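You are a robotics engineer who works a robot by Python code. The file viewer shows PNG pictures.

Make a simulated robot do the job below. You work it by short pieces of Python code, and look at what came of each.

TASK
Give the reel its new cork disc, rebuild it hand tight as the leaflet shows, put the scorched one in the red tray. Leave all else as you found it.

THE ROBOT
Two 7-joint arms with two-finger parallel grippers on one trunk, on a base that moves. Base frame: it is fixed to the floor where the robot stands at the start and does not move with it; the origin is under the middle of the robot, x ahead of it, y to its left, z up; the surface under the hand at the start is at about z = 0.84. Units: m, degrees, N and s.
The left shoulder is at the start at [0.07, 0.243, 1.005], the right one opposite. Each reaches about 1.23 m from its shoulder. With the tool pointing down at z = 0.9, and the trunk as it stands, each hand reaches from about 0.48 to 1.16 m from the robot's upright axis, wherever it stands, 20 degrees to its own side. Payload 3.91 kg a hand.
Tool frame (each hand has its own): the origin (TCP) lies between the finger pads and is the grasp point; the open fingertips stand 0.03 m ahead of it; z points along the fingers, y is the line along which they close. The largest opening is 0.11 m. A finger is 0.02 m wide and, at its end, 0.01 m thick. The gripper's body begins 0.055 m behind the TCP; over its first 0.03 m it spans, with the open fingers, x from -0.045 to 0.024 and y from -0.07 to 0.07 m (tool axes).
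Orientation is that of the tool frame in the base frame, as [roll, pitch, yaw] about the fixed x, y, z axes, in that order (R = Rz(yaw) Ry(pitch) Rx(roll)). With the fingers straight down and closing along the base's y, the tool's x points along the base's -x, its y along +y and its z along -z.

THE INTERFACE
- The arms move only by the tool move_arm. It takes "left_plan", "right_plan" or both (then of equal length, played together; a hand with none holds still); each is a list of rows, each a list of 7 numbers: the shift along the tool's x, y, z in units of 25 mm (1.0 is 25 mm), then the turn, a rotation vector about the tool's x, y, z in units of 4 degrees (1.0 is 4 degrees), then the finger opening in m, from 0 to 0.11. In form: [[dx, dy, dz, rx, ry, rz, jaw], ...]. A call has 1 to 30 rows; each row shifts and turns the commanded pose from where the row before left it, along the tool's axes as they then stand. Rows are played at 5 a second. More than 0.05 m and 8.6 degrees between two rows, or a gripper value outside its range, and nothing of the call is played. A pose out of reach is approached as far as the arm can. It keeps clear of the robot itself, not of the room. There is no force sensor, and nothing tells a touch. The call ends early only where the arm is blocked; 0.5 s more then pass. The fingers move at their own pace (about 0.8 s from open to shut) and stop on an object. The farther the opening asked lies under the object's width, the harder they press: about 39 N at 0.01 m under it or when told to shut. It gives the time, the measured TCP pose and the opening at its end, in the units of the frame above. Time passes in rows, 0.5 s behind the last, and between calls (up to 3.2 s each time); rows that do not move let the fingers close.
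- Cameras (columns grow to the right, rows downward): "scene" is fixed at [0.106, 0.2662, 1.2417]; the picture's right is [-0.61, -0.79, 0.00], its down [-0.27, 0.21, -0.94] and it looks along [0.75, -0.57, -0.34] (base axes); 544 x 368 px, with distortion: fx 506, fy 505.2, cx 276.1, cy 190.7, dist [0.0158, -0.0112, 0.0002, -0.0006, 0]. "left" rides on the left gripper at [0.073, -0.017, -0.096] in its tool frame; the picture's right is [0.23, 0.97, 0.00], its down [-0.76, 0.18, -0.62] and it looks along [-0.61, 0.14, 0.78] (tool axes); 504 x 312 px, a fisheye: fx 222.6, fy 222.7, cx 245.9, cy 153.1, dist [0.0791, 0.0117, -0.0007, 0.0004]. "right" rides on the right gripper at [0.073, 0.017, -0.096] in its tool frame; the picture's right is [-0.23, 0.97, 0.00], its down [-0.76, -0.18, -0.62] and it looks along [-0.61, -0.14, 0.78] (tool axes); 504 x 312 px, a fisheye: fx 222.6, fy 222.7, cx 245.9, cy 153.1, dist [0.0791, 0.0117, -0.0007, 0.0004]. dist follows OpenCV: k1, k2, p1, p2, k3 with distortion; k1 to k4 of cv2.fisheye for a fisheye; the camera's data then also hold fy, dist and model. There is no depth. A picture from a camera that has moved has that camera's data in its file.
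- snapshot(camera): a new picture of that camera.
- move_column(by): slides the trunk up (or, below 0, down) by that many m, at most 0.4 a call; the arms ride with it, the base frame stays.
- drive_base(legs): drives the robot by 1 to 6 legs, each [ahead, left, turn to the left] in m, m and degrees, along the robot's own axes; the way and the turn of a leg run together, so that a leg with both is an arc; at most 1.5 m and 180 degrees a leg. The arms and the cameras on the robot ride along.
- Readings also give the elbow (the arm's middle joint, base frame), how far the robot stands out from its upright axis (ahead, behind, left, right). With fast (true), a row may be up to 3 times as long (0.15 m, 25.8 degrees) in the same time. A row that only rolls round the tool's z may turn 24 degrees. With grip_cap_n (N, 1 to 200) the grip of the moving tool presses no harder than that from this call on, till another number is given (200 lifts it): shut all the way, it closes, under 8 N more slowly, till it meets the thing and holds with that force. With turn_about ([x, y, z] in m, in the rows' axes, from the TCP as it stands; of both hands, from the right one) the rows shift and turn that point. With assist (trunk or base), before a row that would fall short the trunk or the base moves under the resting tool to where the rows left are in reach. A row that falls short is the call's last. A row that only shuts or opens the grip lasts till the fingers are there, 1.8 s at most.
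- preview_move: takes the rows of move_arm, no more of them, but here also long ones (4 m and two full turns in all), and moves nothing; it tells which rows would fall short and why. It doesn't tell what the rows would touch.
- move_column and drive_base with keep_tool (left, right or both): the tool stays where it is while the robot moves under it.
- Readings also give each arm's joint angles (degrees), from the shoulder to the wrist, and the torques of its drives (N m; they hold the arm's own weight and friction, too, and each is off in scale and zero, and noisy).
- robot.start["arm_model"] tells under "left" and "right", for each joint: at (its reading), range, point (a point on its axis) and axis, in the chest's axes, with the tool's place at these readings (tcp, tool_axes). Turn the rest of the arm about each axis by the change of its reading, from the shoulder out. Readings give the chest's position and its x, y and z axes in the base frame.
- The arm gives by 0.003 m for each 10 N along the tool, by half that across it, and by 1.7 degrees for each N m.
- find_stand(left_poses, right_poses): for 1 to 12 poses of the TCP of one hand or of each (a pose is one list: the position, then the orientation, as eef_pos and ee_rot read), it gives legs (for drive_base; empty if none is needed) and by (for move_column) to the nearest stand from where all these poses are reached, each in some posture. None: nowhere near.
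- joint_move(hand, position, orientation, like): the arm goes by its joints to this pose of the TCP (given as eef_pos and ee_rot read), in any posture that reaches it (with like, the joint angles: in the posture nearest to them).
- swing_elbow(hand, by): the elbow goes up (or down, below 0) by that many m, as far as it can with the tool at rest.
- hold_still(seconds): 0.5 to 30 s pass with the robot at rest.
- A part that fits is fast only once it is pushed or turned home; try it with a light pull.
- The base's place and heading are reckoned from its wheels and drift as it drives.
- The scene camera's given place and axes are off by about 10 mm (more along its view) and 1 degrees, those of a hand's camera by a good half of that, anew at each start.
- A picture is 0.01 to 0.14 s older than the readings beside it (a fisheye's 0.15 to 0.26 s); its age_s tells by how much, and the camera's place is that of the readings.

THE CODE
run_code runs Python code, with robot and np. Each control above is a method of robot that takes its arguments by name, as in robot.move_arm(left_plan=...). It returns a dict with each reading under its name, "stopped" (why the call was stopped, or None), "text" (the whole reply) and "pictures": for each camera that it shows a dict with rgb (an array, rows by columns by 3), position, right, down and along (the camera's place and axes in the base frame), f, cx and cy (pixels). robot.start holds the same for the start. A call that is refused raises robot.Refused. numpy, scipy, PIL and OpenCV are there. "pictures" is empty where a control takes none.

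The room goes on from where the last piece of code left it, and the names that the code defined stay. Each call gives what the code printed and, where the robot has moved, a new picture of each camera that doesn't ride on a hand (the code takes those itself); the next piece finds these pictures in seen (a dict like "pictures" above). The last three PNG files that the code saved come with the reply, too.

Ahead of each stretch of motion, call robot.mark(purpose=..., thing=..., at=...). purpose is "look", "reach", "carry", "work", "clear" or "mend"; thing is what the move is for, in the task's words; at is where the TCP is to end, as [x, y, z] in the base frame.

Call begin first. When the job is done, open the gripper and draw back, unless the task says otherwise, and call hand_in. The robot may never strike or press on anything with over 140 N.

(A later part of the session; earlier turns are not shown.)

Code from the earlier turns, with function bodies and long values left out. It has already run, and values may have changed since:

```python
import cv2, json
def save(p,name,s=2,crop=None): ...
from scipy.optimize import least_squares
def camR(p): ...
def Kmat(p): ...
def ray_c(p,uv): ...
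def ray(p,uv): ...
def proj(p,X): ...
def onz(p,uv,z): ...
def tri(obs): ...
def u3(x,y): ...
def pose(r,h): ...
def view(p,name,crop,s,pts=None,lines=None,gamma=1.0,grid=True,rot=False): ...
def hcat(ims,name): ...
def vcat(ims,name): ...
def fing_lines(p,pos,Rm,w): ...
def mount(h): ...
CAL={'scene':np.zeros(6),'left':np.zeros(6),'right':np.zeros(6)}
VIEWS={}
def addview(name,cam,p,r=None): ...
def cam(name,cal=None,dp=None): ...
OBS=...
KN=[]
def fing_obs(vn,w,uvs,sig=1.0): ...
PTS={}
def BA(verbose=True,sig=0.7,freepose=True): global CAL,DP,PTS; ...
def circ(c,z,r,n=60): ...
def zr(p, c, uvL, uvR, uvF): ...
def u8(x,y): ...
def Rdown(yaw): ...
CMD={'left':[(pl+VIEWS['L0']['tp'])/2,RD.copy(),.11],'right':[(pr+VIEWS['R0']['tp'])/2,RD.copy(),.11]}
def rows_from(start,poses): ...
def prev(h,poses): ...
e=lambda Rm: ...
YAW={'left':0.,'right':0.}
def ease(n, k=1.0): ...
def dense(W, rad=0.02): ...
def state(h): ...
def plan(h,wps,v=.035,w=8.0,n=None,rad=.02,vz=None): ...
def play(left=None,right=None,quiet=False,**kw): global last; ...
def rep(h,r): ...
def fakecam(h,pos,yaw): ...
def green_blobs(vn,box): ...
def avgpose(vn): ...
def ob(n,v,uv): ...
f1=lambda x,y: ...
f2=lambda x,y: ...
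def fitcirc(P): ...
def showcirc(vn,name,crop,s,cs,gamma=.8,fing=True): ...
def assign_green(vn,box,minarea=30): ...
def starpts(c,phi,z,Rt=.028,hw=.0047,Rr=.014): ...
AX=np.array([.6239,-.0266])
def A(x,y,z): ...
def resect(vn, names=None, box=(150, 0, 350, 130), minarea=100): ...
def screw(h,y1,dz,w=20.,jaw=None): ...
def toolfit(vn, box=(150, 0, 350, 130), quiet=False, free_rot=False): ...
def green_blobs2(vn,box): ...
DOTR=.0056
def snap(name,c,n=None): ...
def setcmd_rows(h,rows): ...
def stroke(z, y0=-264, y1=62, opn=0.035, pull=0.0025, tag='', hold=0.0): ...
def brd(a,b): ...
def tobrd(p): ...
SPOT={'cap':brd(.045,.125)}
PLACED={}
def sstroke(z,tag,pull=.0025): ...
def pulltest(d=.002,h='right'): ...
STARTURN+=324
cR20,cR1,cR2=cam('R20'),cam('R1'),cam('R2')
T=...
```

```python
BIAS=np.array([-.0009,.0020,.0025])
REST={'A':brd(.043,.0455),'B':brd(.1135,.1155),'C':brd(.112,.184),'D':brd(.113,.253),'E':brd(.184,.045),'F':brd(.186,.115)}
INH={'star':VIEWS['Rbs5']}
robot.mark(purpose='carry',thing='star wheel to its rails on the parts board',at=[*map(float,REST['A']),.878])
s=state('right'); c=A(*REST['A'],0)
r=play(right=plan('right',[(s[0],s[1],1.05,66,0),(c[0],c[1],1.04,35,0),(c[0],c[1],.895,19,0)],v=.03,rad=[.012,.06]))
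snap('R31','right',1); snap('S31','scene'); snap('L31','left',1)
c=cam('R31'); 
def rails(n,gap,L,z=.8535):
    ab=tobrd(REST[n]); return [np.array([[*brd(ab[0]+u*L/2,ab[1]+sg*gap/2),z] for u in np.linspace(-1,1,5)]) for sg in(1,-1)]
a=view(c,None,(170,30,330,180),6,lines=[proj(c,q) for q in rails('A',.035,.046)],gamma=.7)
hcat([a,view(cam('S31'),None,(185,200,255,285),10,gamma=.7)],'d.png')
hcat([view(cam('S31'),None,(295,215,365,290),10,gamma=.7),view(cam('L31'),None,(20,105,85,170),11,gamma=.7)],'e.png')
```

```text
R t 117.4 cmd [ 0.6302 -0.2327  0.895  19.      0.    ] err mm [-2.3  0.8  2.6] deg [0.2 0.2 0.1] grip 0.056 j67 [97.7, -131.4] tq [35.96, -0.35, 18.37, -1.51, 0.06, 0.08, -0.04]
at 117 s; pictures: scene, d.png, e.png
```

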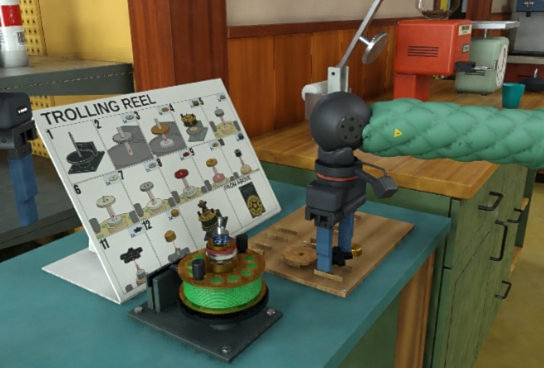

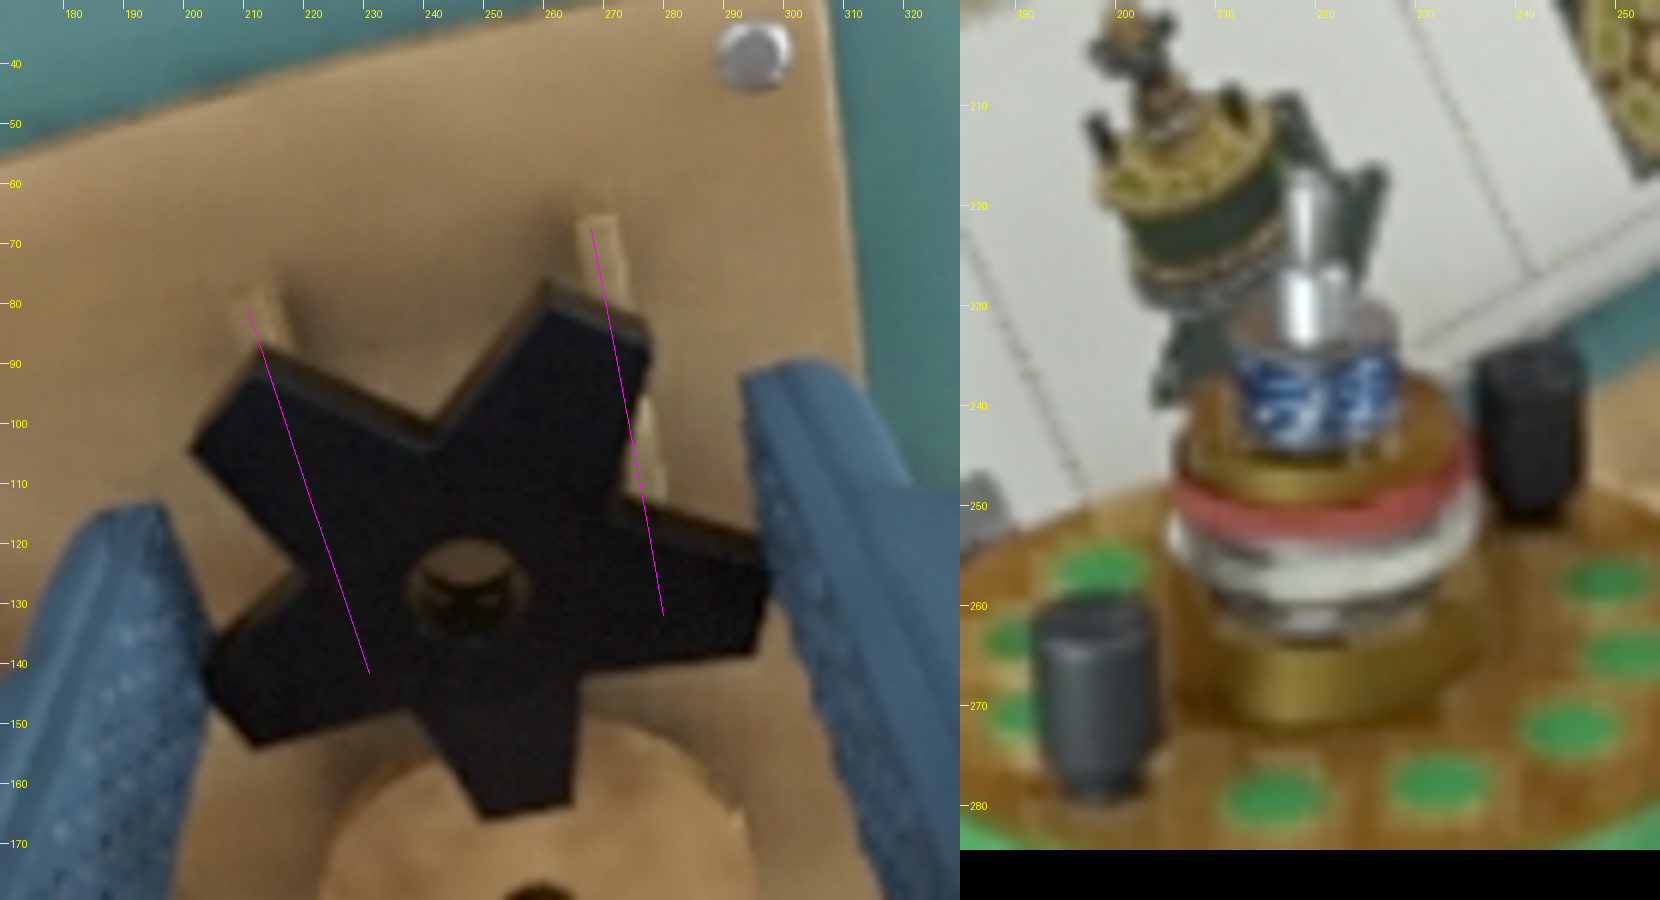

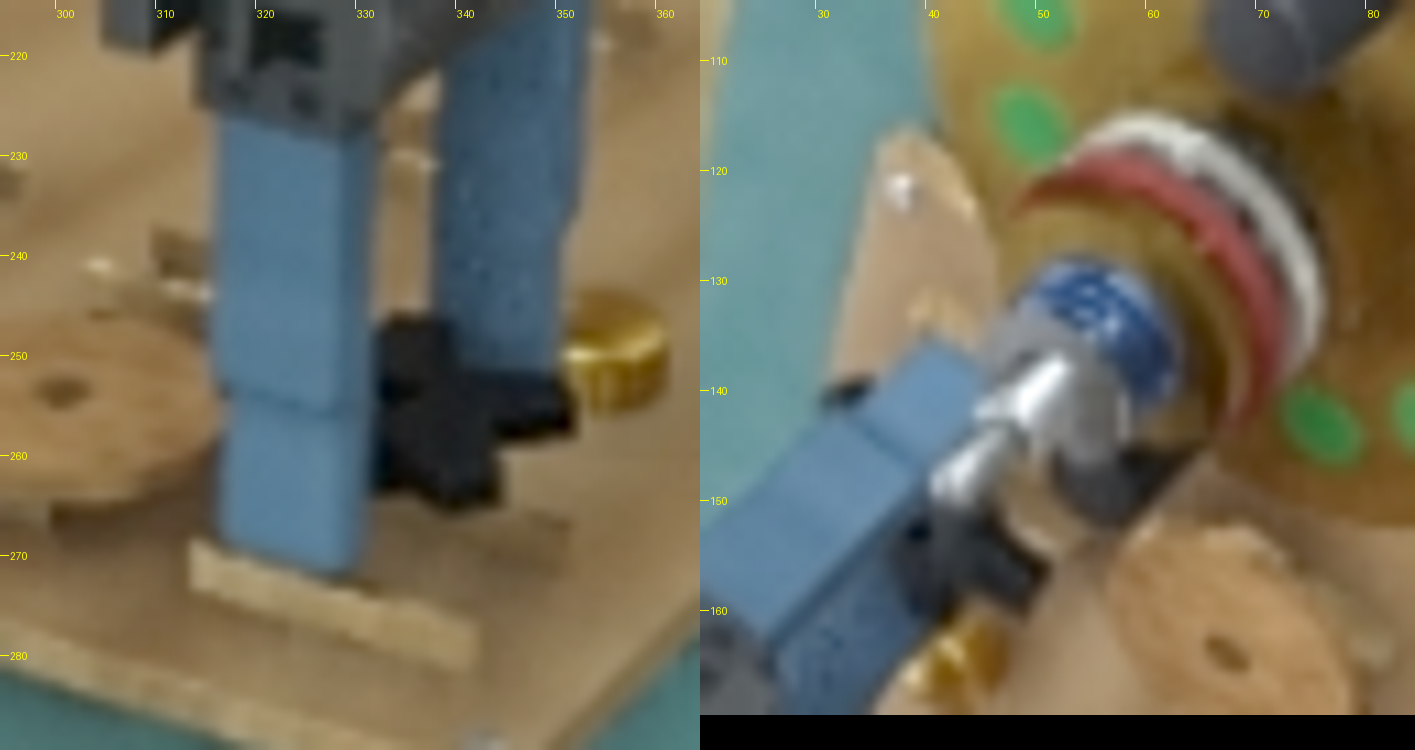

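```python
s=state('right')
r=play(right=[(s[0],s[1],z,s[3],0.) for z in(.890,.884,.880,.8783,.8778)])
snap('R32','right',1); snap('S32','scene')
hcat([view(cam('R32'),None,(170,30,330,180),6,gamma=.7),view(cam('S32'),None,(295,225,365,300),10,gamma=.7)],'d.png')
```

```text
R t 118.6 cmd [ 0.6302 -0.2327  0.8778 19.      0.    ] err mm [-1.8  0.3  2.6] deg [0.3 0.2 0.1] grip 0.056 j67 [96.7, -131.6] tq [35.12, 1.44, 18.06, -0.82, -0.1, -0.03, -0.06]
at 119 s; pictures: scene, d.png
```

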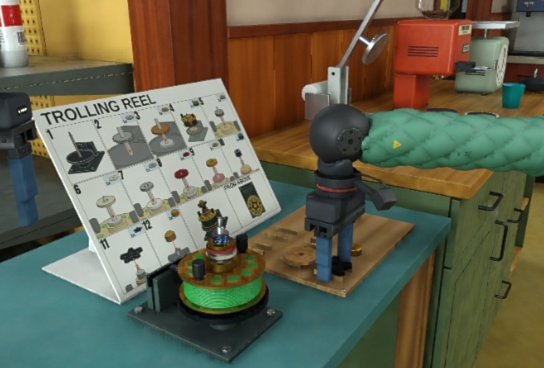

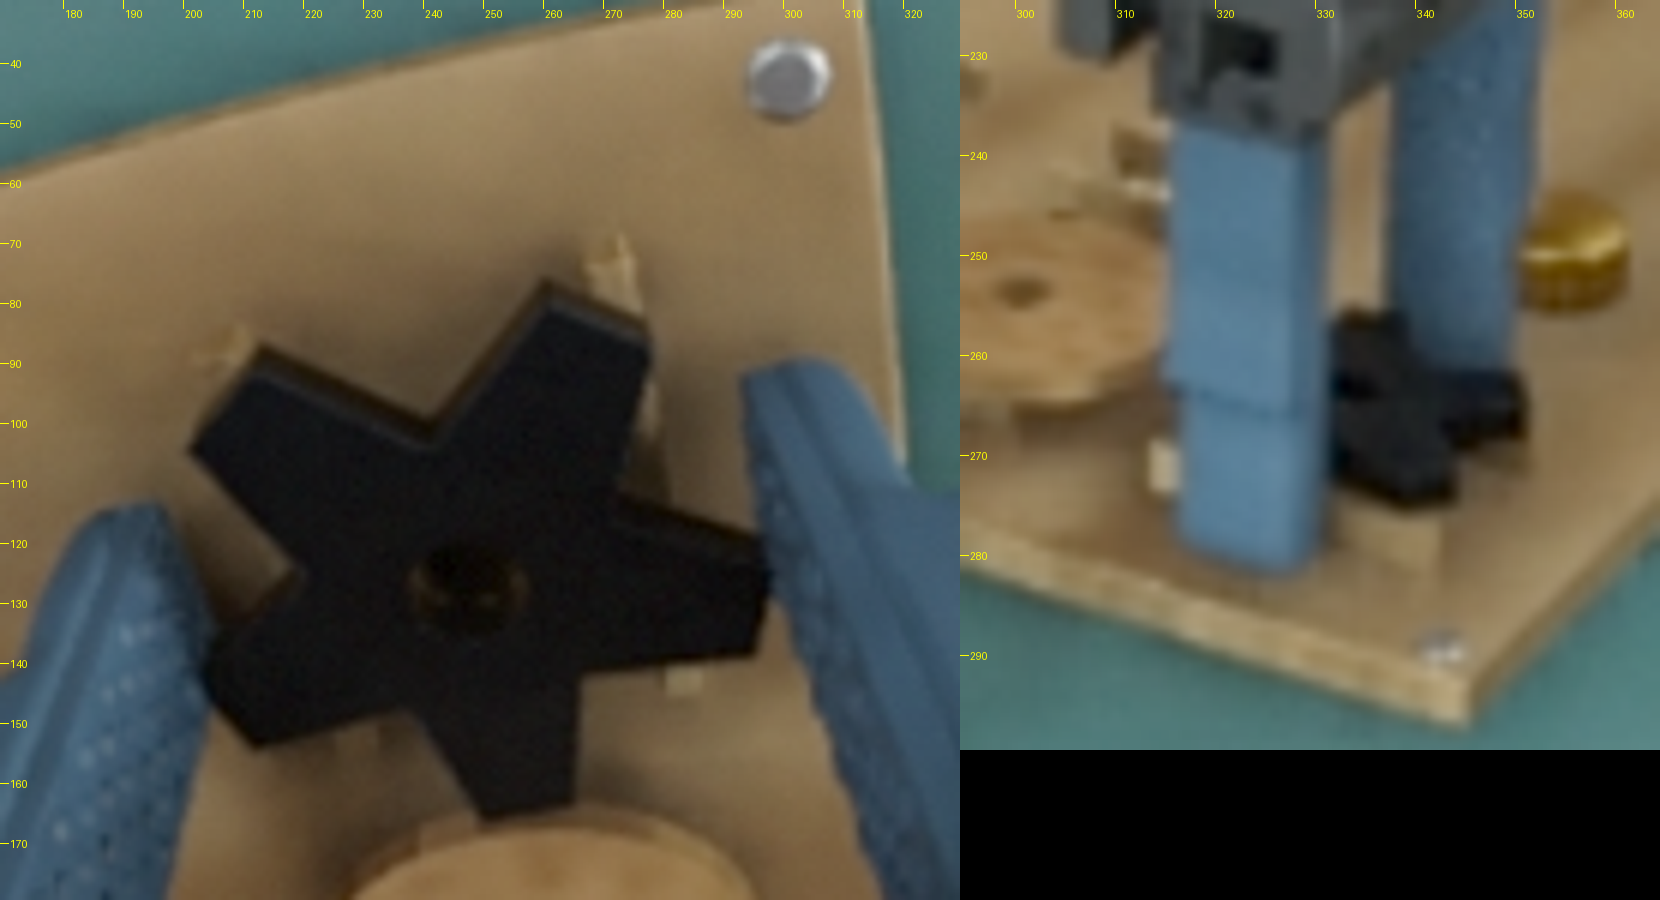

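```python
d=pulltest(-.0015)
snap('R33','right',1); snap('S33','scene')
hcat([view(cam('R33'),None,(170,30,330,180),6,gamma=.7),view(cam('S33'),None,(295,225,365,300),10,gamma=.7)],'d.png')
```

```text
R t 119.3 cmd [ 0.6302 -0.2327  0.8763 19.      0.    ] err mm [-1.7  0.6  4. ] deg [0.3 0.2 0.1] grip 0.056 j67 [96.7, -131.6] tq [33.39, -0.05, 16.88, -1.18, 0.05, -0.2, -0.09]
followed mm -0.1 of -1.5
at 119 s; pictures: scene, d.png
```

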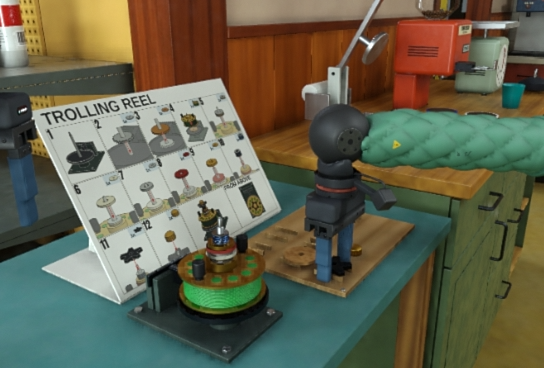

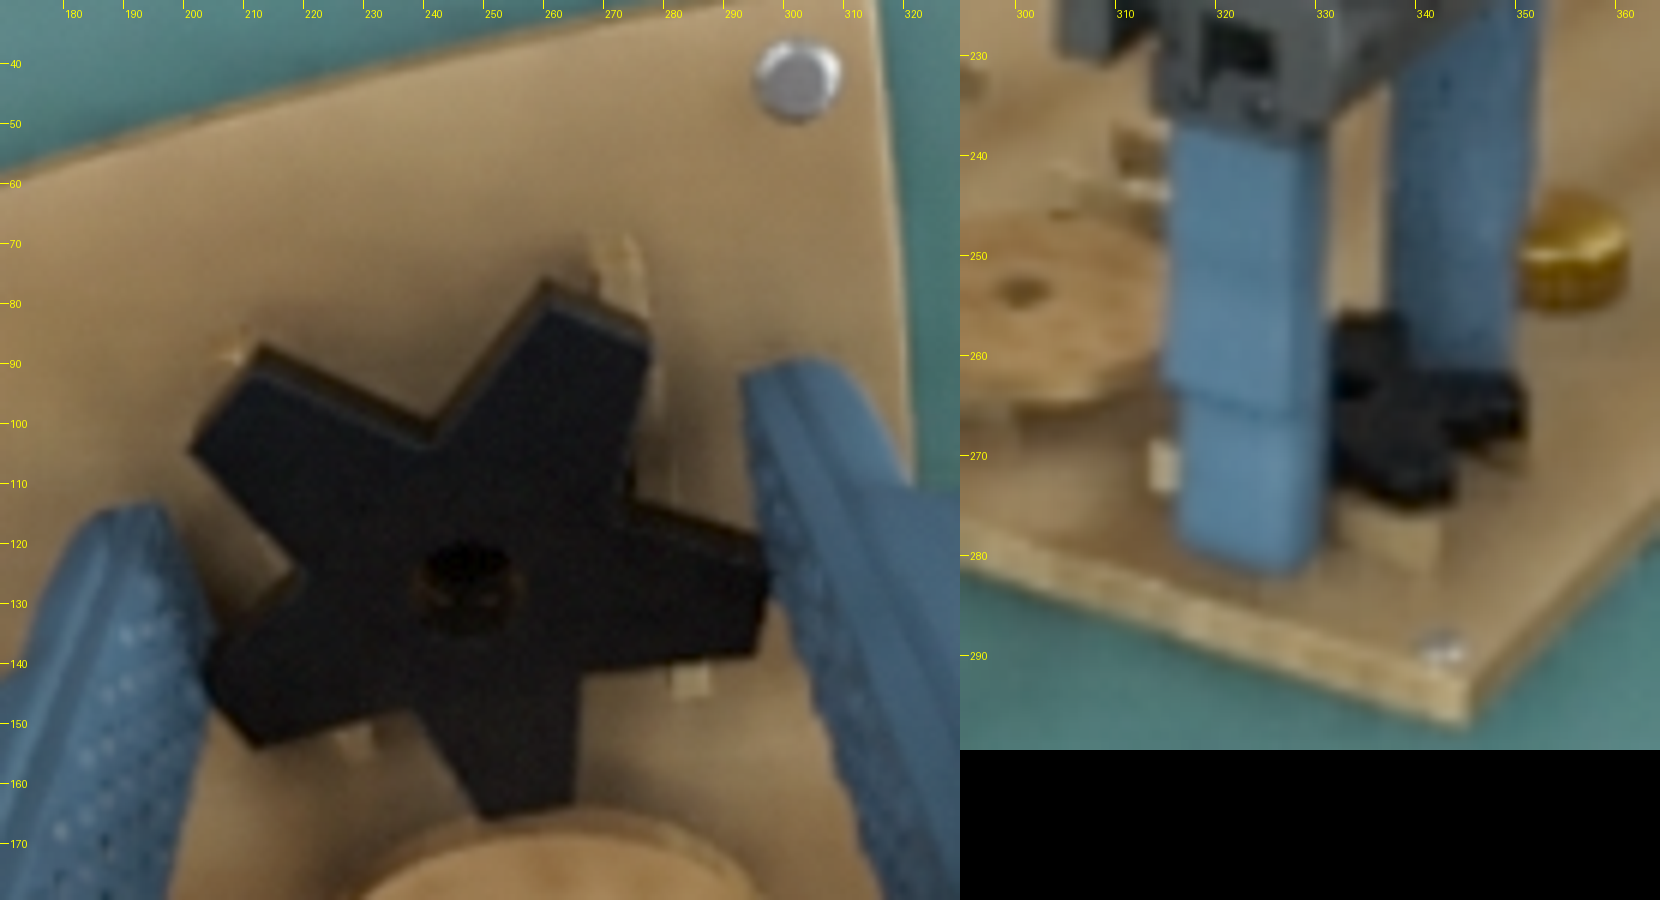

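```python
s=state('right')
robot.mark(purpose='clear',thing='star wheel',at=[float(s[0]),float(s[1]),.93])
r=play(right=[(s[0],s[1],.8776,s[3],0.),(s[0],s[1],.8776,s[3],.068)])
PLACED['star']=state('right'); snap('Pstar','right',1)
robot.mark(purpose='reach',thing='spring on the spindle',at=[float(AX[0]),float(AX[1]),.996])
WY=-30.
def tail(T,k=(.55,.85,.97)):
    # soften the end of a path so that the last picture is a settled one
    T=np.array(T); a,b=T[-2],T[-1]
    return np.r_[T[:-1],[a+(b-a)*u for u in k[1:]],[b]]
a=A(*AX,1.012)
W=[(s[0],s[1],.95,15,.068),(a[0],a[1]-.11,1.05,-12,.05),(a[0],a[1],1.055,WY,.036),(*a,WY,.034)]
r=play(right=tail(plan('right',W,rad=[.03,.06,.018])))
snap('R34','right',1); snap('S34','scene'); snap('L34','left',1); dp=toolfit('R34')
hcat([view(cam('R34'),None,(200,50,300,150),9,gamma=.7),view(cam('S34'),None,(190,200,250,280),12,gamma=.7)],'d.png')
view(cam('Pstar'),'e.png',(170,30,330,180),4,gamma=.7)
```

```text
R t 120.2 cmd [ 0.6302 -0.2327  0.8776 19.      0.068 ] err mm [-0.6  0.9  3.6] deg [0.1 0.1 0.1] grip 0.0682 j67 [96.8, -131.5] tq [35.12, 0.34, 17.49, -0.99, -0.07, 0.0, -0.06]
R t 124.1 cmd [  0.6248  -0.0286   1.0095 -30.       0.034 ] err mm [-1.   1.6  4.2] deg [-0.2  0.  -0.1] grip 0.0339 j67 [98.7, -65.9] tq [42.27, -1.14, 18.08, -4.15, 0.02, -0.03, 0.05]
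R34 n 7 tool [ 0.6246 -0.0258  1.0128] read [ 0.6236 -0.0272  1.013 ] rot [-0.05  0.03 -0.23] rms 0.37
at 124 s; pictures: scene, d.png, e.png
```

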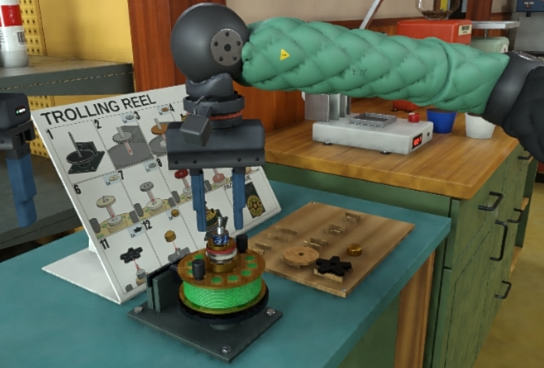

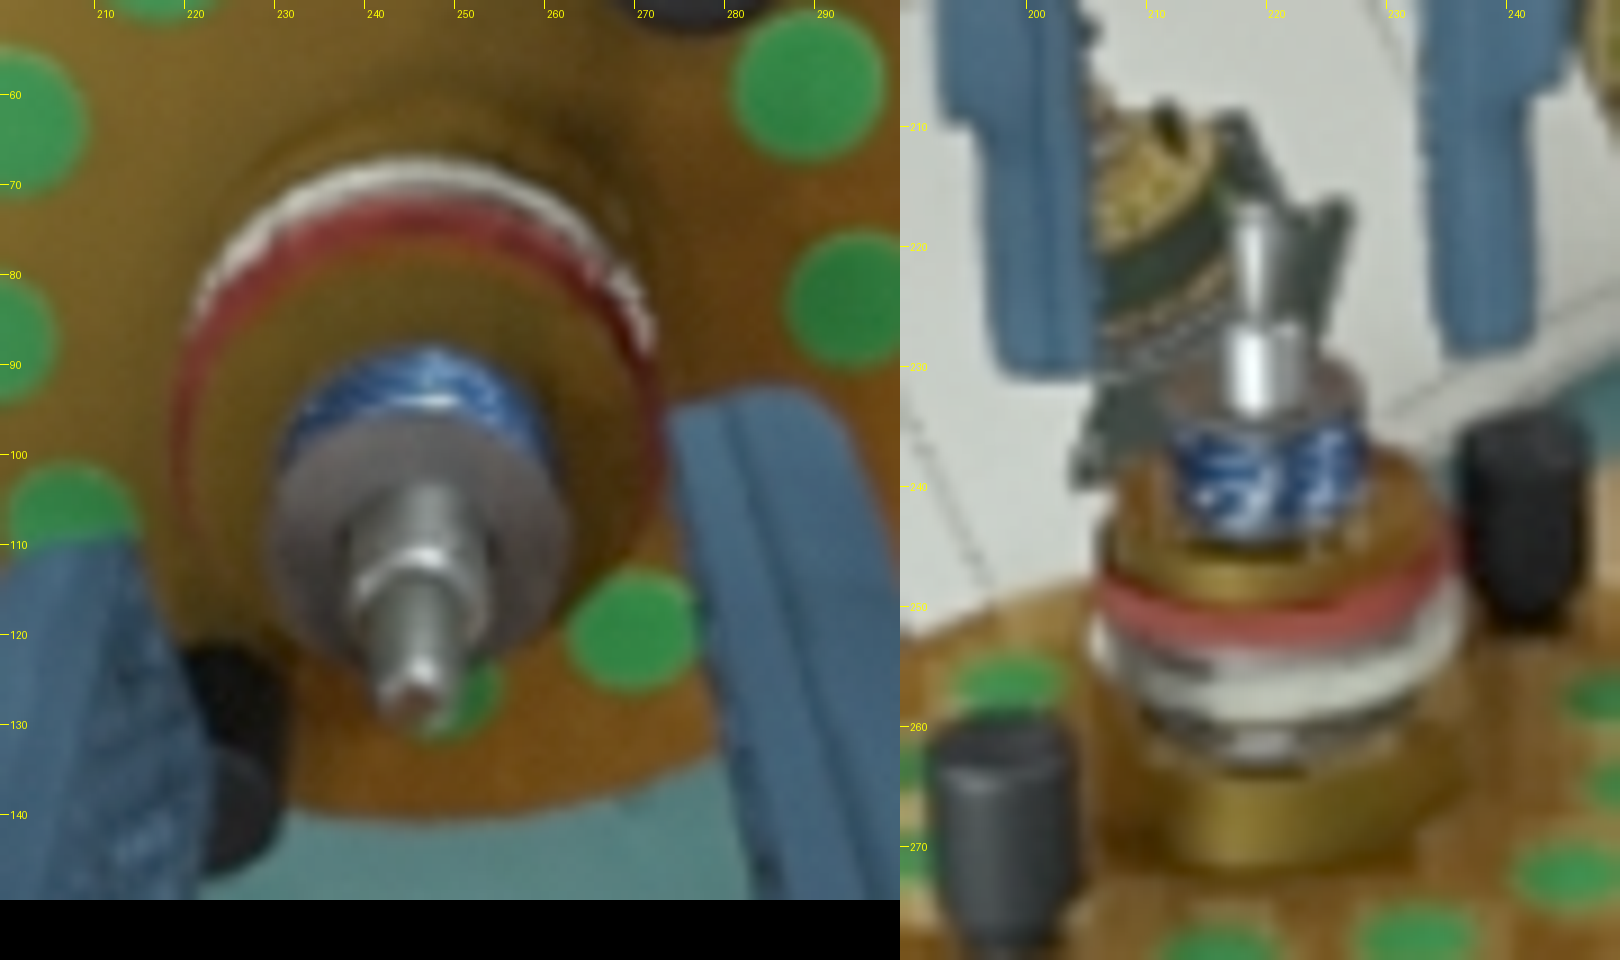

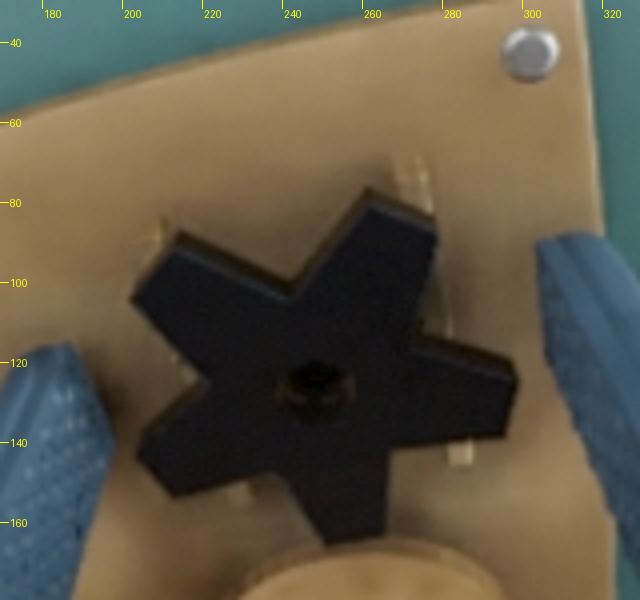

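```python
def add_dots(vn,box=(150,0,350,140)):
    dp=toolfit(vn,quiet=True); c=cam(vn,dp=dp); gs=[n for n in PTS if n[0]=='g']; q=proj(c,[PTS[n] for n in gs]); k=0
    for n in gs: OBS[n].pop(vn,None)
    for u,w,n in green_blobs2(vn,box):
        d=np.linalg.norm(q-(u,w),axis=1); i=d.argmin()
        X=PTS[gs[i]]; cc=proj(c,circ(X[:2],X[2],DOTR,24)); ar=cv2.contourArea(cc.astype(np.float32))
        if d[i]<2 and n>.93*ar: ob(gs[i],vn,np.array((u,w))-(cc[:-1].mean(0)-q[i])); k+=1
    return k
# dot radius check
c=cam('R34'); 
for u,w,n in green_blobs2('R34',(150,0,350,140)):
    X=onz(c,(u,w),.93)[0]; print(round(u,1),round(w,1),round(DOTR*np.sqrt(n/cv2.contourArea(proj(c,circ(X[:2],X[2],DOTR,60)).astype(np.float32))),5))
for vn in('R3','R4','R5','R8','R9','R11','R12','Ra4','Ra5','R22','R23','Ras2','Ras3','Ras4','Ras5','R30','R34'): print(vn,add_dots(vn),end='; ')
ob('cork','R20',(387.3,8.5))
ob('screwNL','R31',(170+755/6-.5,30+58/6-.5)); ob('screwNL','R33',(170+797/6-.5,30+79/6-.5))
fing_obs('R34',.034,{(1,1):(273.6,94.5),(1,-1):(214.3,109.0),(-1,-1):(223.3,134)})
BA(sig=.45)
print(fitcirc([PTS[n] for n in PTS if n[0]=='g']))
for vn in DP: print(vn,(DP[vn][:3]*1000).round(1),np.degrees(DP[vn][3:]).round(2))
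```

```text
243.4 34.3 0.0063
217.3 43.2 0.0063
289.3 58.9 0.00637
200.8 63.2 0.00626
294.7 82.8 0.00631
197.9 87.0 0.00625
206.9 106.8 0.0055
270.6 119.6 0.00636
251.5 127.0 0.00378
R3 6; R4 6; R5 6; R8 6; R9 6; R11 6; R12 6; Ra4 6; Ra5 6; R22 8; R23 6; Ras2 6; Ras3 5; Ras4 6; Ras5 5; R30 7; R34 7; scene [17.6  1.2 -1.9] [ 0.15 -0.05  0.31]
left [ 3.9 -0.  -5.2] [ 1.01 -0.46  0.43]
right [-11.   -3.   10.3] [ 0.35 -0.32  0.34]
rms 0.5670505203139935
   L1 lBL [-2.  -0.8]
   R1 tool [-1.7 -0.4]
   R1 tool [-1.8 -0. ]
   R2 tool [-2.   1.1]
   R2 tool [-1.6  0.9]
   R3 tool [-1.7  0.8]
   R3 tool [1.6 0.3]
   R34 tool [-1.  2.]
cork [ 0.6894 -0.215   0.8589]
bNL [ 0.5739 -0.2016  0.8453]
bNR [ 0.6699 -0.485   0.8447]
bFR [ 0.8872 -0.411   0.8452]
bFL [ 0.7905 -0.1269  0.8458]
lBL [0.7603 0.0646 0.8404]
lBR [ 0.8954 -0.3357  0.8403]
lTR [ 1.0491 -0.2956  1.0995]
boltFL [0.715  0.0556 0.8494]
boltFR [ 0.748  -0.0355  0.849 ]
screwNL [ 0.5834 -0.2071  0.8464]
screwFR [ 0.8779 -0.4065  0.8452]
boltNL [0.5674 0.0056 0.8495]
g19 [ 0.6605 -0.0137  0.9304]
g-101 [ 0.6161 -0.064   0.9306]
g-130 [ 0.5982 -0.0553  0.9309]
g-160 [ 0.587  -0.0387  0.9309]
g170 [ 0.5857 -0.0187  0.9308]
g140 [ 0.5946 -0.0009  0.9306]
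g-13 [ 0.6615 -0.0336  0.9305]
g-44 [ 0.6527 -0.0516  0.9307]
g50 [0.6492 0.0028 0.9305]
(array([ 0.6237, -0.0262,  0.0386]), array([ 0.0002, -0.0001,  0.0001,  0.0001,  0.    , -0.0001, -0.0001, -0.    , -0.0001]))
L0 [ 0.  -0.   0.1] [-0.05 -0.02  0.01]
L1 [-0.8  0.  -0.2] [ 0.05  0.02 -0.03]
R0 [-0.   0.2  0.1] [0.02 0.01 0.03]
R1 [0.1 0.3 0.3] [ 0.02 -0.05  0.02]
R11 [ 0.3 -1.  -0.1] [-0.04 -0.02  0.01]
R12 [ 0.1 -1.3 -0.2] [-0.04 -0.01  0.  ]
R2 [0.1 0.3 0. ] [ 0.05  0.05 -0.06]
R20 [-0.  -0.3 -0.1] [-0.01  0.   -0.01]
R22 [-0.2  0.9  0.2] [ 0.05  0.02 -0.01]
R23 [-0.5 -0.3 -0.1] [-0.02  0.02  0.01]
R3 [-0.2 -0.3 -0.1] [-0.03  0.02 -0.02]
R30 [-0.7  0.3 -0.1] [ 0.02  0.03 -0.  ]
R31 [-0.3 -0.1 -0.1] [-0.    0.01  0.01]
R33 [-0.   0.3  0.1] [ 0.01  0.   -0.01]
R34 [ 0.6  1.2 -0.1] [ 0.03 -0.03 -0.02]
R4 [-0.4  0.8  0.2] [0.03 0.02 0.03]
R5 [ 0.2 -0.5 -0.1] [-0.03 -0.02 -0.  ]
R8 [-0.8  0.3 -0.1] [ 0.02  0.04 -0.01]
R9 [ 0.1 -0.1 -0. ] [-0.01 -0.01  0.01]
Ra4 [ 0.3 -0.1 -0. ] [-0.01 -0.02  0.  ]
Ra5 [0.2 0.5 0.1] [ 0.03 -0.01 -0.01]
Ras2 [-0.5 -0.4 -0. ] [-0.02  0.03 -0.01]
Ras3 [ 0.9 -0.7 -0. ] [-0.03 -0.03  0.01]
Ras4 [ 0.6 -0.1 -0. ] [-0.01 -0.03  0.  ]
Ras5 [0.8 0.  0.1] [ 0.   -0.03  0.01]
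at 124 s; pictures: none, as the robot has not moved
```

```python
DOTR=.0063
for vn in('R3','R4','R5','R8','R9','R11','R12','Ra4','Ra5','R22','R23','Ras2','Ras3','Ras4','Ras5','R30','R34'): print(vn,add_dots(vn),end='; ')
KN[:]=[(a,b,c,(1.5 if b[0]=='tool' else s)) for a,b,c,s in KN]
X=onz(cam('R34',dp=DP['R34']),(207,107),.9306)
BA(sig=.45,verbose=False)
for k in CAL: print(k,(CAL[k][:3]*1000).round(1),np.degrees(CAL[k][3:]).round(2))
print(fitcirc([PTS[n] for n in PTS if n[0]=='g']),np.mean([PTS[n][2] for n in PTS if n[0]=='g']))
print(np.array([DP[v][:3]*1000 for v in DP if v[0]=='R']).std(0))
c=cam('R34',dp=DP['R34']); print('R34 tool',VIEWS['R34']['tp']+DP['R34'][:3])
tip,e_=tri([(c,(245.6,128)),(cam('S34'),(219.1,217.2)),(cam('R22',dp=DP['R22']),(246.5,110.3)),(cam('R23',dp=DP['R23']),(247.6,135))]); print('tip',tip,e_)
Sx=np.mean([robot.snapshot(camera='scene')['pictures']['scene']['rgb'].astype(float) for _ in range(12)],0)
sc=cam('S34'); sc['rgb']=Sx.astype(np.uint8)
view(sc,'d.png',(198,226,242,276),24,gamma=.7)
for v in range(238,275): print(v,Sx[v,218:221].mean(0).round(0),end=' | ')
```

```text
R3 6; R4 6; R5 6; R8 6; R9 6; R11 6; R12 6; Ra4 6; Ra5 6; R22 7; R23 5; Ras2 6; Ras3 5; Ras4 6; Ras5 5; R30 5; R34 6; scene [17.2  1.1 -2.2] [ 0.18 -0.07  0.3 ]
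left [ 4.3 -0.2 -5.3] [ 0.96 -0.46  0.43]
right [-10.5  -2.7   9.9] [ 0.28 -0.36  0.32]
(array([ 0.6236, -0.0263,  0.0387]), array([ 0.0001, -0.0001,  0.    ,  0.0001,  0.    , -0.0001, -0.    , -0.    , -0.    ])) 0.9307125420313594
[0.4285 0.5634 0.1035]
R34 tool [ 0.6241 -0.0262  1.0129]
tip [ 0.6235 -0.0262  0.9961] [array([ 0.5, -0.4]), array([ 0.1, -0.2]), array([-0.1, -0.3]), array([0.3, 0.1])]
238 [ 60.  84. 113.] | 239 [ 55.  82. 113.] | 240 [ 87. 113. 141.] | 241 [103. 126. 149.] | 242 [ 90. 111. 131.] | 243 [ 88. 104. 120.] | 244 [65. 71. 76.] | 245 [36. 32. 20.] | 246 [47. 34.  4.] | 247 [97. 78. 31.] | 248 [104.  81.  28.] | 249 [105.  75.  28.] | 250 [96. 52. 19.] | 251 [111.  48.  30.] | 252 [118.  49.  40.] | 253 [117.  63.  56.] | 254 [131. 104.  98.] | 255 [130. 124. 116.] | 256 [136. 140. 129.] | 257 [158. 165. 150.] | 258 [164. 170. 153.] | 259 [153. 156. 138.] | 260 [91. 89. 74.] | 261 [108. 106.  96.] | 262 [110. 110. 102.] | 263 [65. 61. 48.] | 264 [48. 36.  9.] | 265 [89. 72. 29.] | 266 [99. 81. 28.] | 267 [99. 80. 24.] | 268 [101.  82.  25.] | 269 [102.  83.  26.] | 270 [100.  81.  27.] | 271 [94. 76. 28.] | 272 [68. 48.  9.] | 273 [62. 40.  6.] | 274 [72. 49. 13.] |
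at 124 s; pictures: d.png
```

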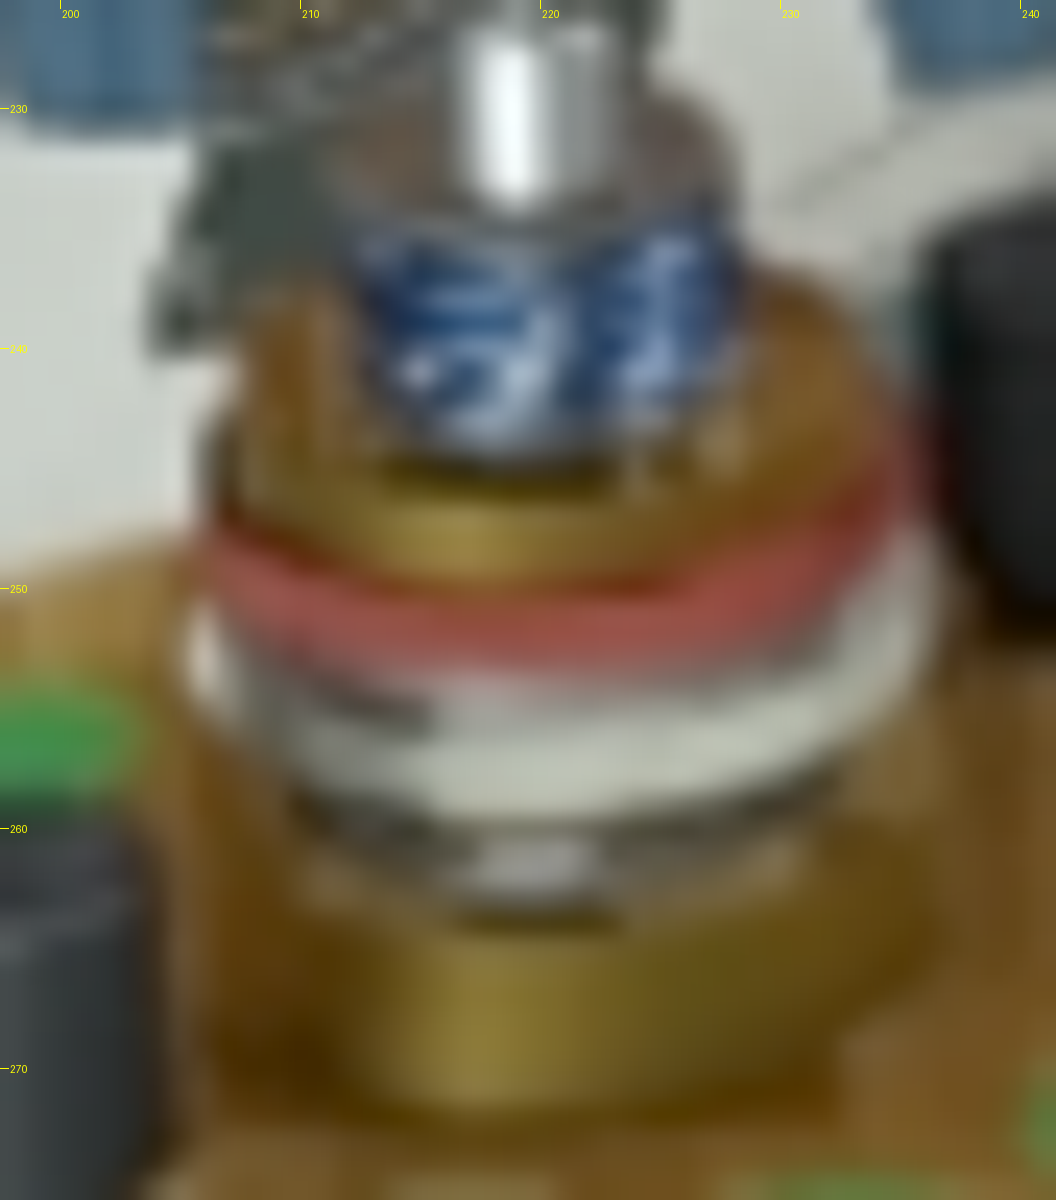

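```python
AX=np.array([.6236,-.0263]); sc=cam('S34')
def zfront(vF,r,c=None):
    c=AX if c is None else c
    return least_squares(lambda x:proj(sc,circ(c,x[0],r,360))[:,1].max()-vF,[.95],x_scale=.01).x[0]
for n,(vF,r) in dict(spring_top=(235,.0102),spring_bot=(244.6,.0102),brass_top=(246.4,.016),brass_bot=(249.6,.016),red_top=(250.6,.018),red_bot=(253.7,.018),steel_bot=(256,.017),white_top=(256.7,.0195),white_bot=(259.6,.0195),bear_bot=(263,.0145),hub_top=(264.6,.0197),hub_bot=(271.7,.0197)).items(): print(n,round(zfront(vF,r),4))
def tipz_scene(vn,tp,yaw,w,vs):
    # fingertip height from the lower front edge of both fingers in the scene picture
    out=[]
    for sy,v in zip((1,-1),vs):
        f=lambda z:max(proj(sc,np.array([tp[0],tp[1],z[0]])+Rdown(yaw)@np.array([sx*.009,sy*(w/2+.004),0]))[0,1] for sx in(1,-1))-v
        out.append(least_squares(f,[.95],x_scale=.01).x[0])
    return np.array(out)
def edge_v(img,u0,u1,v0,v1):
    a=img.astype(float); bl=(a[v0:v1,u0:u1,2]-a[v0:v1,u0:u1,0]).mean(1); hi=np.median(bl[:3]); lo=np.median(bl[-2:])
    t=(bl-lo)/(hi-lo); i=np.nonzero(t>.5)[0].max(); return v0+i+(t[i]-.5)/(t[i]-t[i+1])
vs=(edge_v(Sx,200,203,224,236),edge_v(Sx,236,239,222,233)); print(vs)
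print(tipz_scene('S34',(.6241,-.0262),WY,.034,vs),'expected',1.0129-.03)
c=cam('R34',dp=DP['R34'])
cs=[(AX,.976,.0102),(AX,.9625,.0102),(AX,.9625,.016),(AX,.9585,.018),(AX,.9505,.0195),(AX,.941,.0197),(AX,.9961,.002),(AX,.9835,.004)]
view(c,'d.png',(205,55,290,140),13,lines=[proj(c,circ(*q)) for q in cs],gamma=.7)
```

```text
spring_top 0.9765
spring_bot 0.9634
brass_top 0.9638
brass_bot 0.9594
red_top 0.9591
red_bot 0.9548
steel_bot 0.9512
white_top 0.9515
white_bot 0.9475
bear_bot 0.9402
hub_top 0.9407
hub_bot 0.9308
(np.float64(230.86082910321488), np.float64(228.85707720588235))
[0.9827 0.9827] expected 0.9828999999999999
at 124 s; pictures: d.png
```

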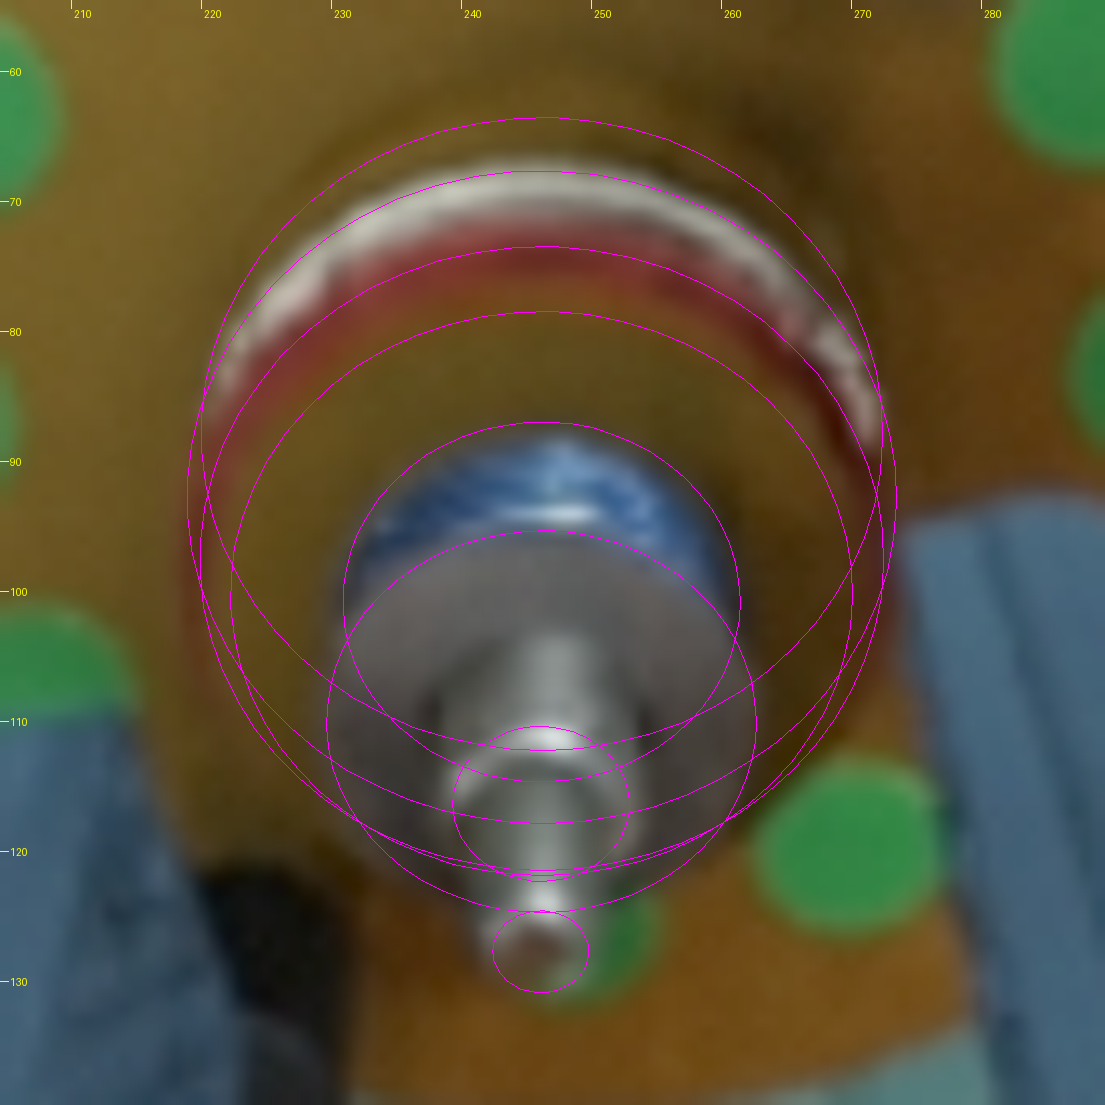

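```python
PART={'spring':dict(r=.0102,zb=.9635,zt=.9765),'brass':dict(r=.016,zb=.9592,zt=.9635),'red':dict(r=.018,zb=.955,zt=.9592),'steel':dict(r=.017,zb=.9513,zt=.955),'white':dict(r=.0195,zb=.9475,zt=.9513),'bearing':dict(r=.0145,zb=.9405,zt=.9475),'spool':dict(r=.0197,zb=.9307,zt=.9405)}
def where(tag,w=None):
    # tool position at the spindle: hand camera (dots) and scene camera (fingertip height)
    snap('R'+tag,'right',1); snap('S'+tag,'scene'); dp=toolfit('R'+tag); tp=VIEWS['R'+tag]['tp']+dp[:3]; VIEWS['R'+tag]['fit']=dp
    w=w or last['right_grip_width']; img=VIEWS['S'+tag]['p']['rgb']; vs=[]
    try:
        for sy in(1,-1):
            q=proj(sc,tp+Rdown(YAW['right'])@np.array([.009,sy*(w/2+.0045),.03]))[0]; u=int(round(q[0])); v=int(round(q[1]))
            vs.append(edge_v(img,u-1,u+2,v-6,v+5))
        zs=tipz_scene('S'+tag,tp,YAW['right'],w,vs)
    except Exception as ex: zs=None
    print('   off axis mm',((tp[:2]-AX)*1000).round(1),'tips z (dots)',round(tp[2]-.03,4),'scene',zs,'bias',((tp-CMD['right'][0])*1000).round(1))
    return tp
def pics(tag,name='d.png',sc_crop=(190,205,250,285),cs=()):
    c=cam('R'+tag,dp=VIEWS['R'+tag].get('fit'))
    hcat([view(c,None,(195,55,305,165),8,gamma=.7,lines=[proj(c,circ(*q)) for q in cs]),view(cam('S'+tag),None,sc_crop,11,gamma=.7)],name)
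s=state('right'); g=(s[0]-.0005,s[1],.9931)
r=play(right=np.r_[plan('right',[(*g,WY,.030)],v=.008),[(*g,WY,0.)]],grip_cap_n=20)
GRIP={}; GRIP['spring']=(state('right'),where('gspring')); pics('gspring')
```

```text
R t 126.4 cmd [  0.6243  -0.0286   0.9931 -30.       0.    ] err mm [-0.9  2.7  3.6] deg [-0.2 -0.1 -0.1] grip 0.0191 j67 [97.5, -65.8] tq [41.35, -0.66, 16.62, -3.44, 0.41, 0.02, -0.02]
Rgspring n 6 tool [ 0.624  -0.027   0.9968] read [ 0.6234 -0.0272  0.9958] rot [-0.    0.01  0.05] rms 0.16
   off axis mm [ 0.4 -0.7] tips z (dots) 0.9668 scene [0.9652 0.965 ] bias [-0.3  1.6  3.7]
at 126 s; pictures: scene, d.png
```

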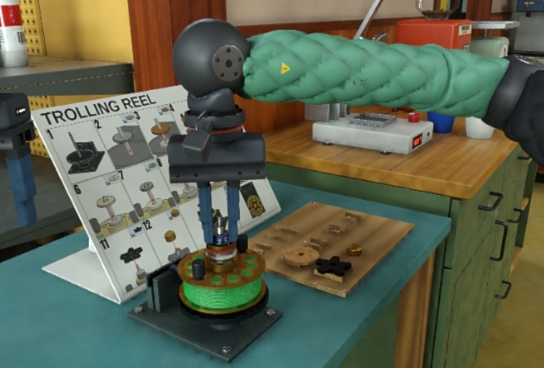

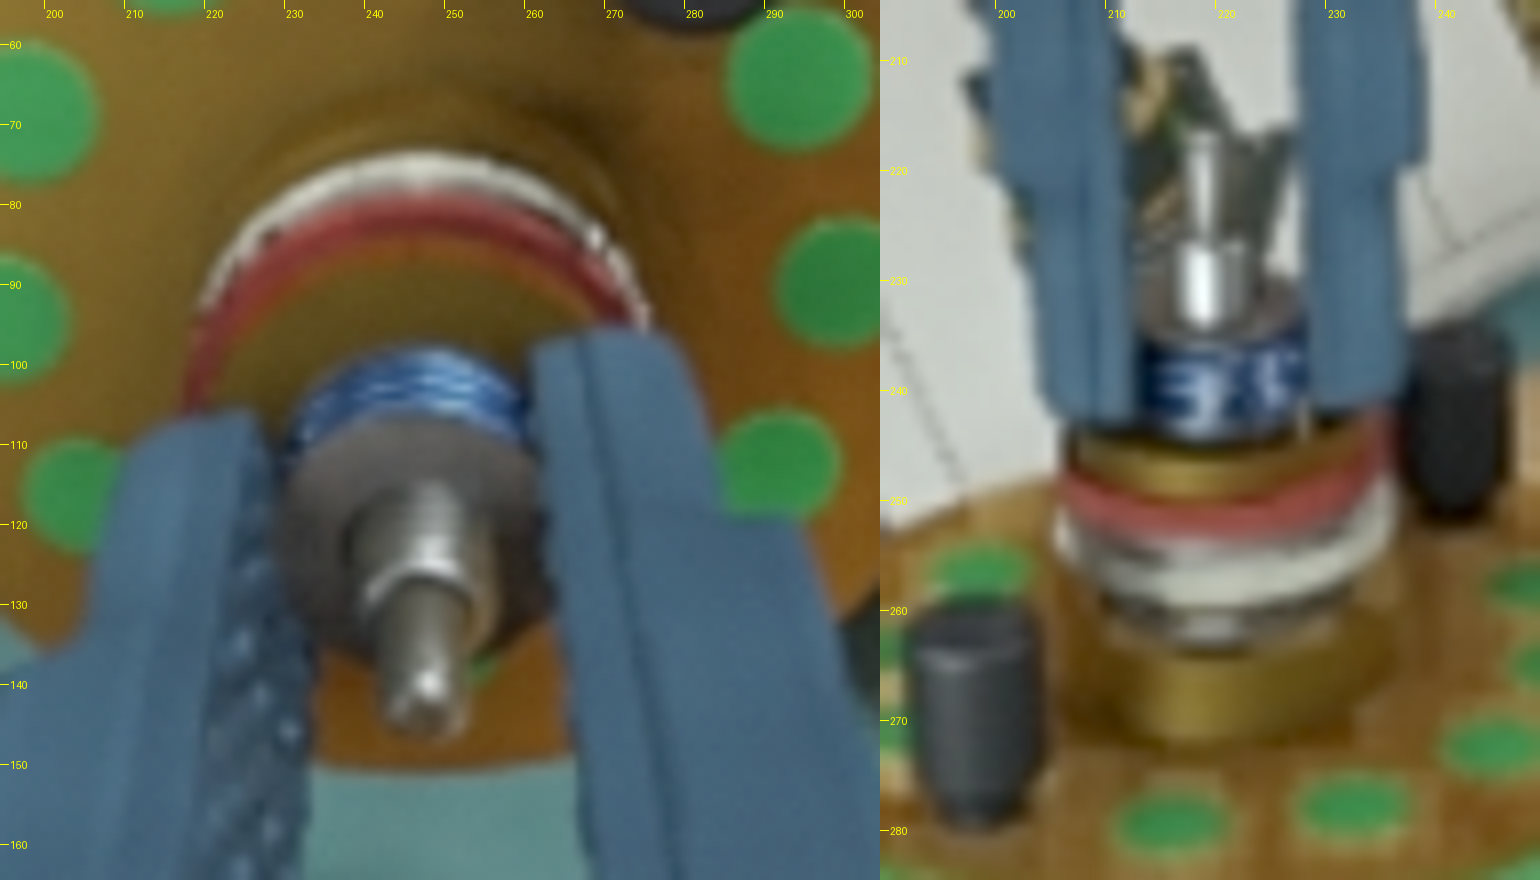

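```python
def edge_v(img,u0,u1,v0,v1):
    a=img.astype(float); bl=np.clip(a[v0:v1,u0:u1,2]-a[v0:v1,u0:u1,0],0,None).mean(1); hi=np.median(bl[:3])
    t=bl/hi; i=np.nonzero(t<.5)[0].min()-1; return v0+i+(t[i]-.5)/(t[i]-t[i+1])
BB=np.array([-.0012,.0015,.0027])   # actual minus commanded, over the board
def carry_off(name,xy,zsup,yaw,zcl=None):
    # lift straight off the spindle, then arc to the resting place and touch down
    s=state('right'); tp=GRIP[name][1]; hang=tp[2]-PART[name]['zb']
    ztop=.997+hang+.006-.0035
    zc=zsup+hang-BB[2]; c=np.array(xy)-BB[:2]
    robot.mark(purpose='carry',thing=name+' to the parts board',at=[float(xy[0]),float(xy[1]),float(zsup+hang)])
    T1=plan('right',[(s[0],s[1],ztop+.022,s[3],0),(c[0],c[1],ztop+.005,yaw,0),(c[0],c[1],zc+.012,yaw,0)],v=.032,vz=.016,rad=[.02,.07])
    T=np.r_[T1,[(c[0],c[1],zc+d,yaw,0) for d in(.007,.003,.001,.0002,0)]]
    r=play(right=T); snap('Rp'+name,'right',1); snap('Sp'+name,'scene'); snap('Lp'+name,'left',1)
    q=proj(sc,(*xy,zsup))[0].round().astype(int)
    hcat([view(cam('Rg'+name),None,(205,75,295,165),6,gamma=.7),view(cam('Rp'+name),None,(205,75,295,165),6,gamma=.7),view(cam('Sp'+name),None,(q[0]-25,q[1]-35,q[0]+25,q[1]+15),10,gamma=.7)],'d.png')
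    view(cam('Sp'+name),'e.png',(195,210,245,280),11,gamma=.7)
SPOT['spring']=brd(.045,.19)
carry_off('spring',SPOT['spring'],.8458,WY)
```

```text
R t 133.2 cmd [  0.6792  -0.3683   0.8774 -30.       0.    ] err mm [-1.3  1.7  4.5] deg [-0.1 -0.  -0.1] grip 0.019 j67 [95.6, -99.6] tq [32.04, -0.05, 18.11, -0.81, -0.1, 0.07, 0.03]
R t 133.9 cmd [  0.6792  -0.3683   0.8764 -30.       0.    ] err mm [-1.7  2.9  4.8] deg [-0.1 -0.  -0.1] grip 0.019 j67 [95.7, -99.6] tq [32.45, -0.55, 18.22, -0.99, 0.08, 0.07, -0.02]
at 134 s; pictures: scene, d.png, e.png
```

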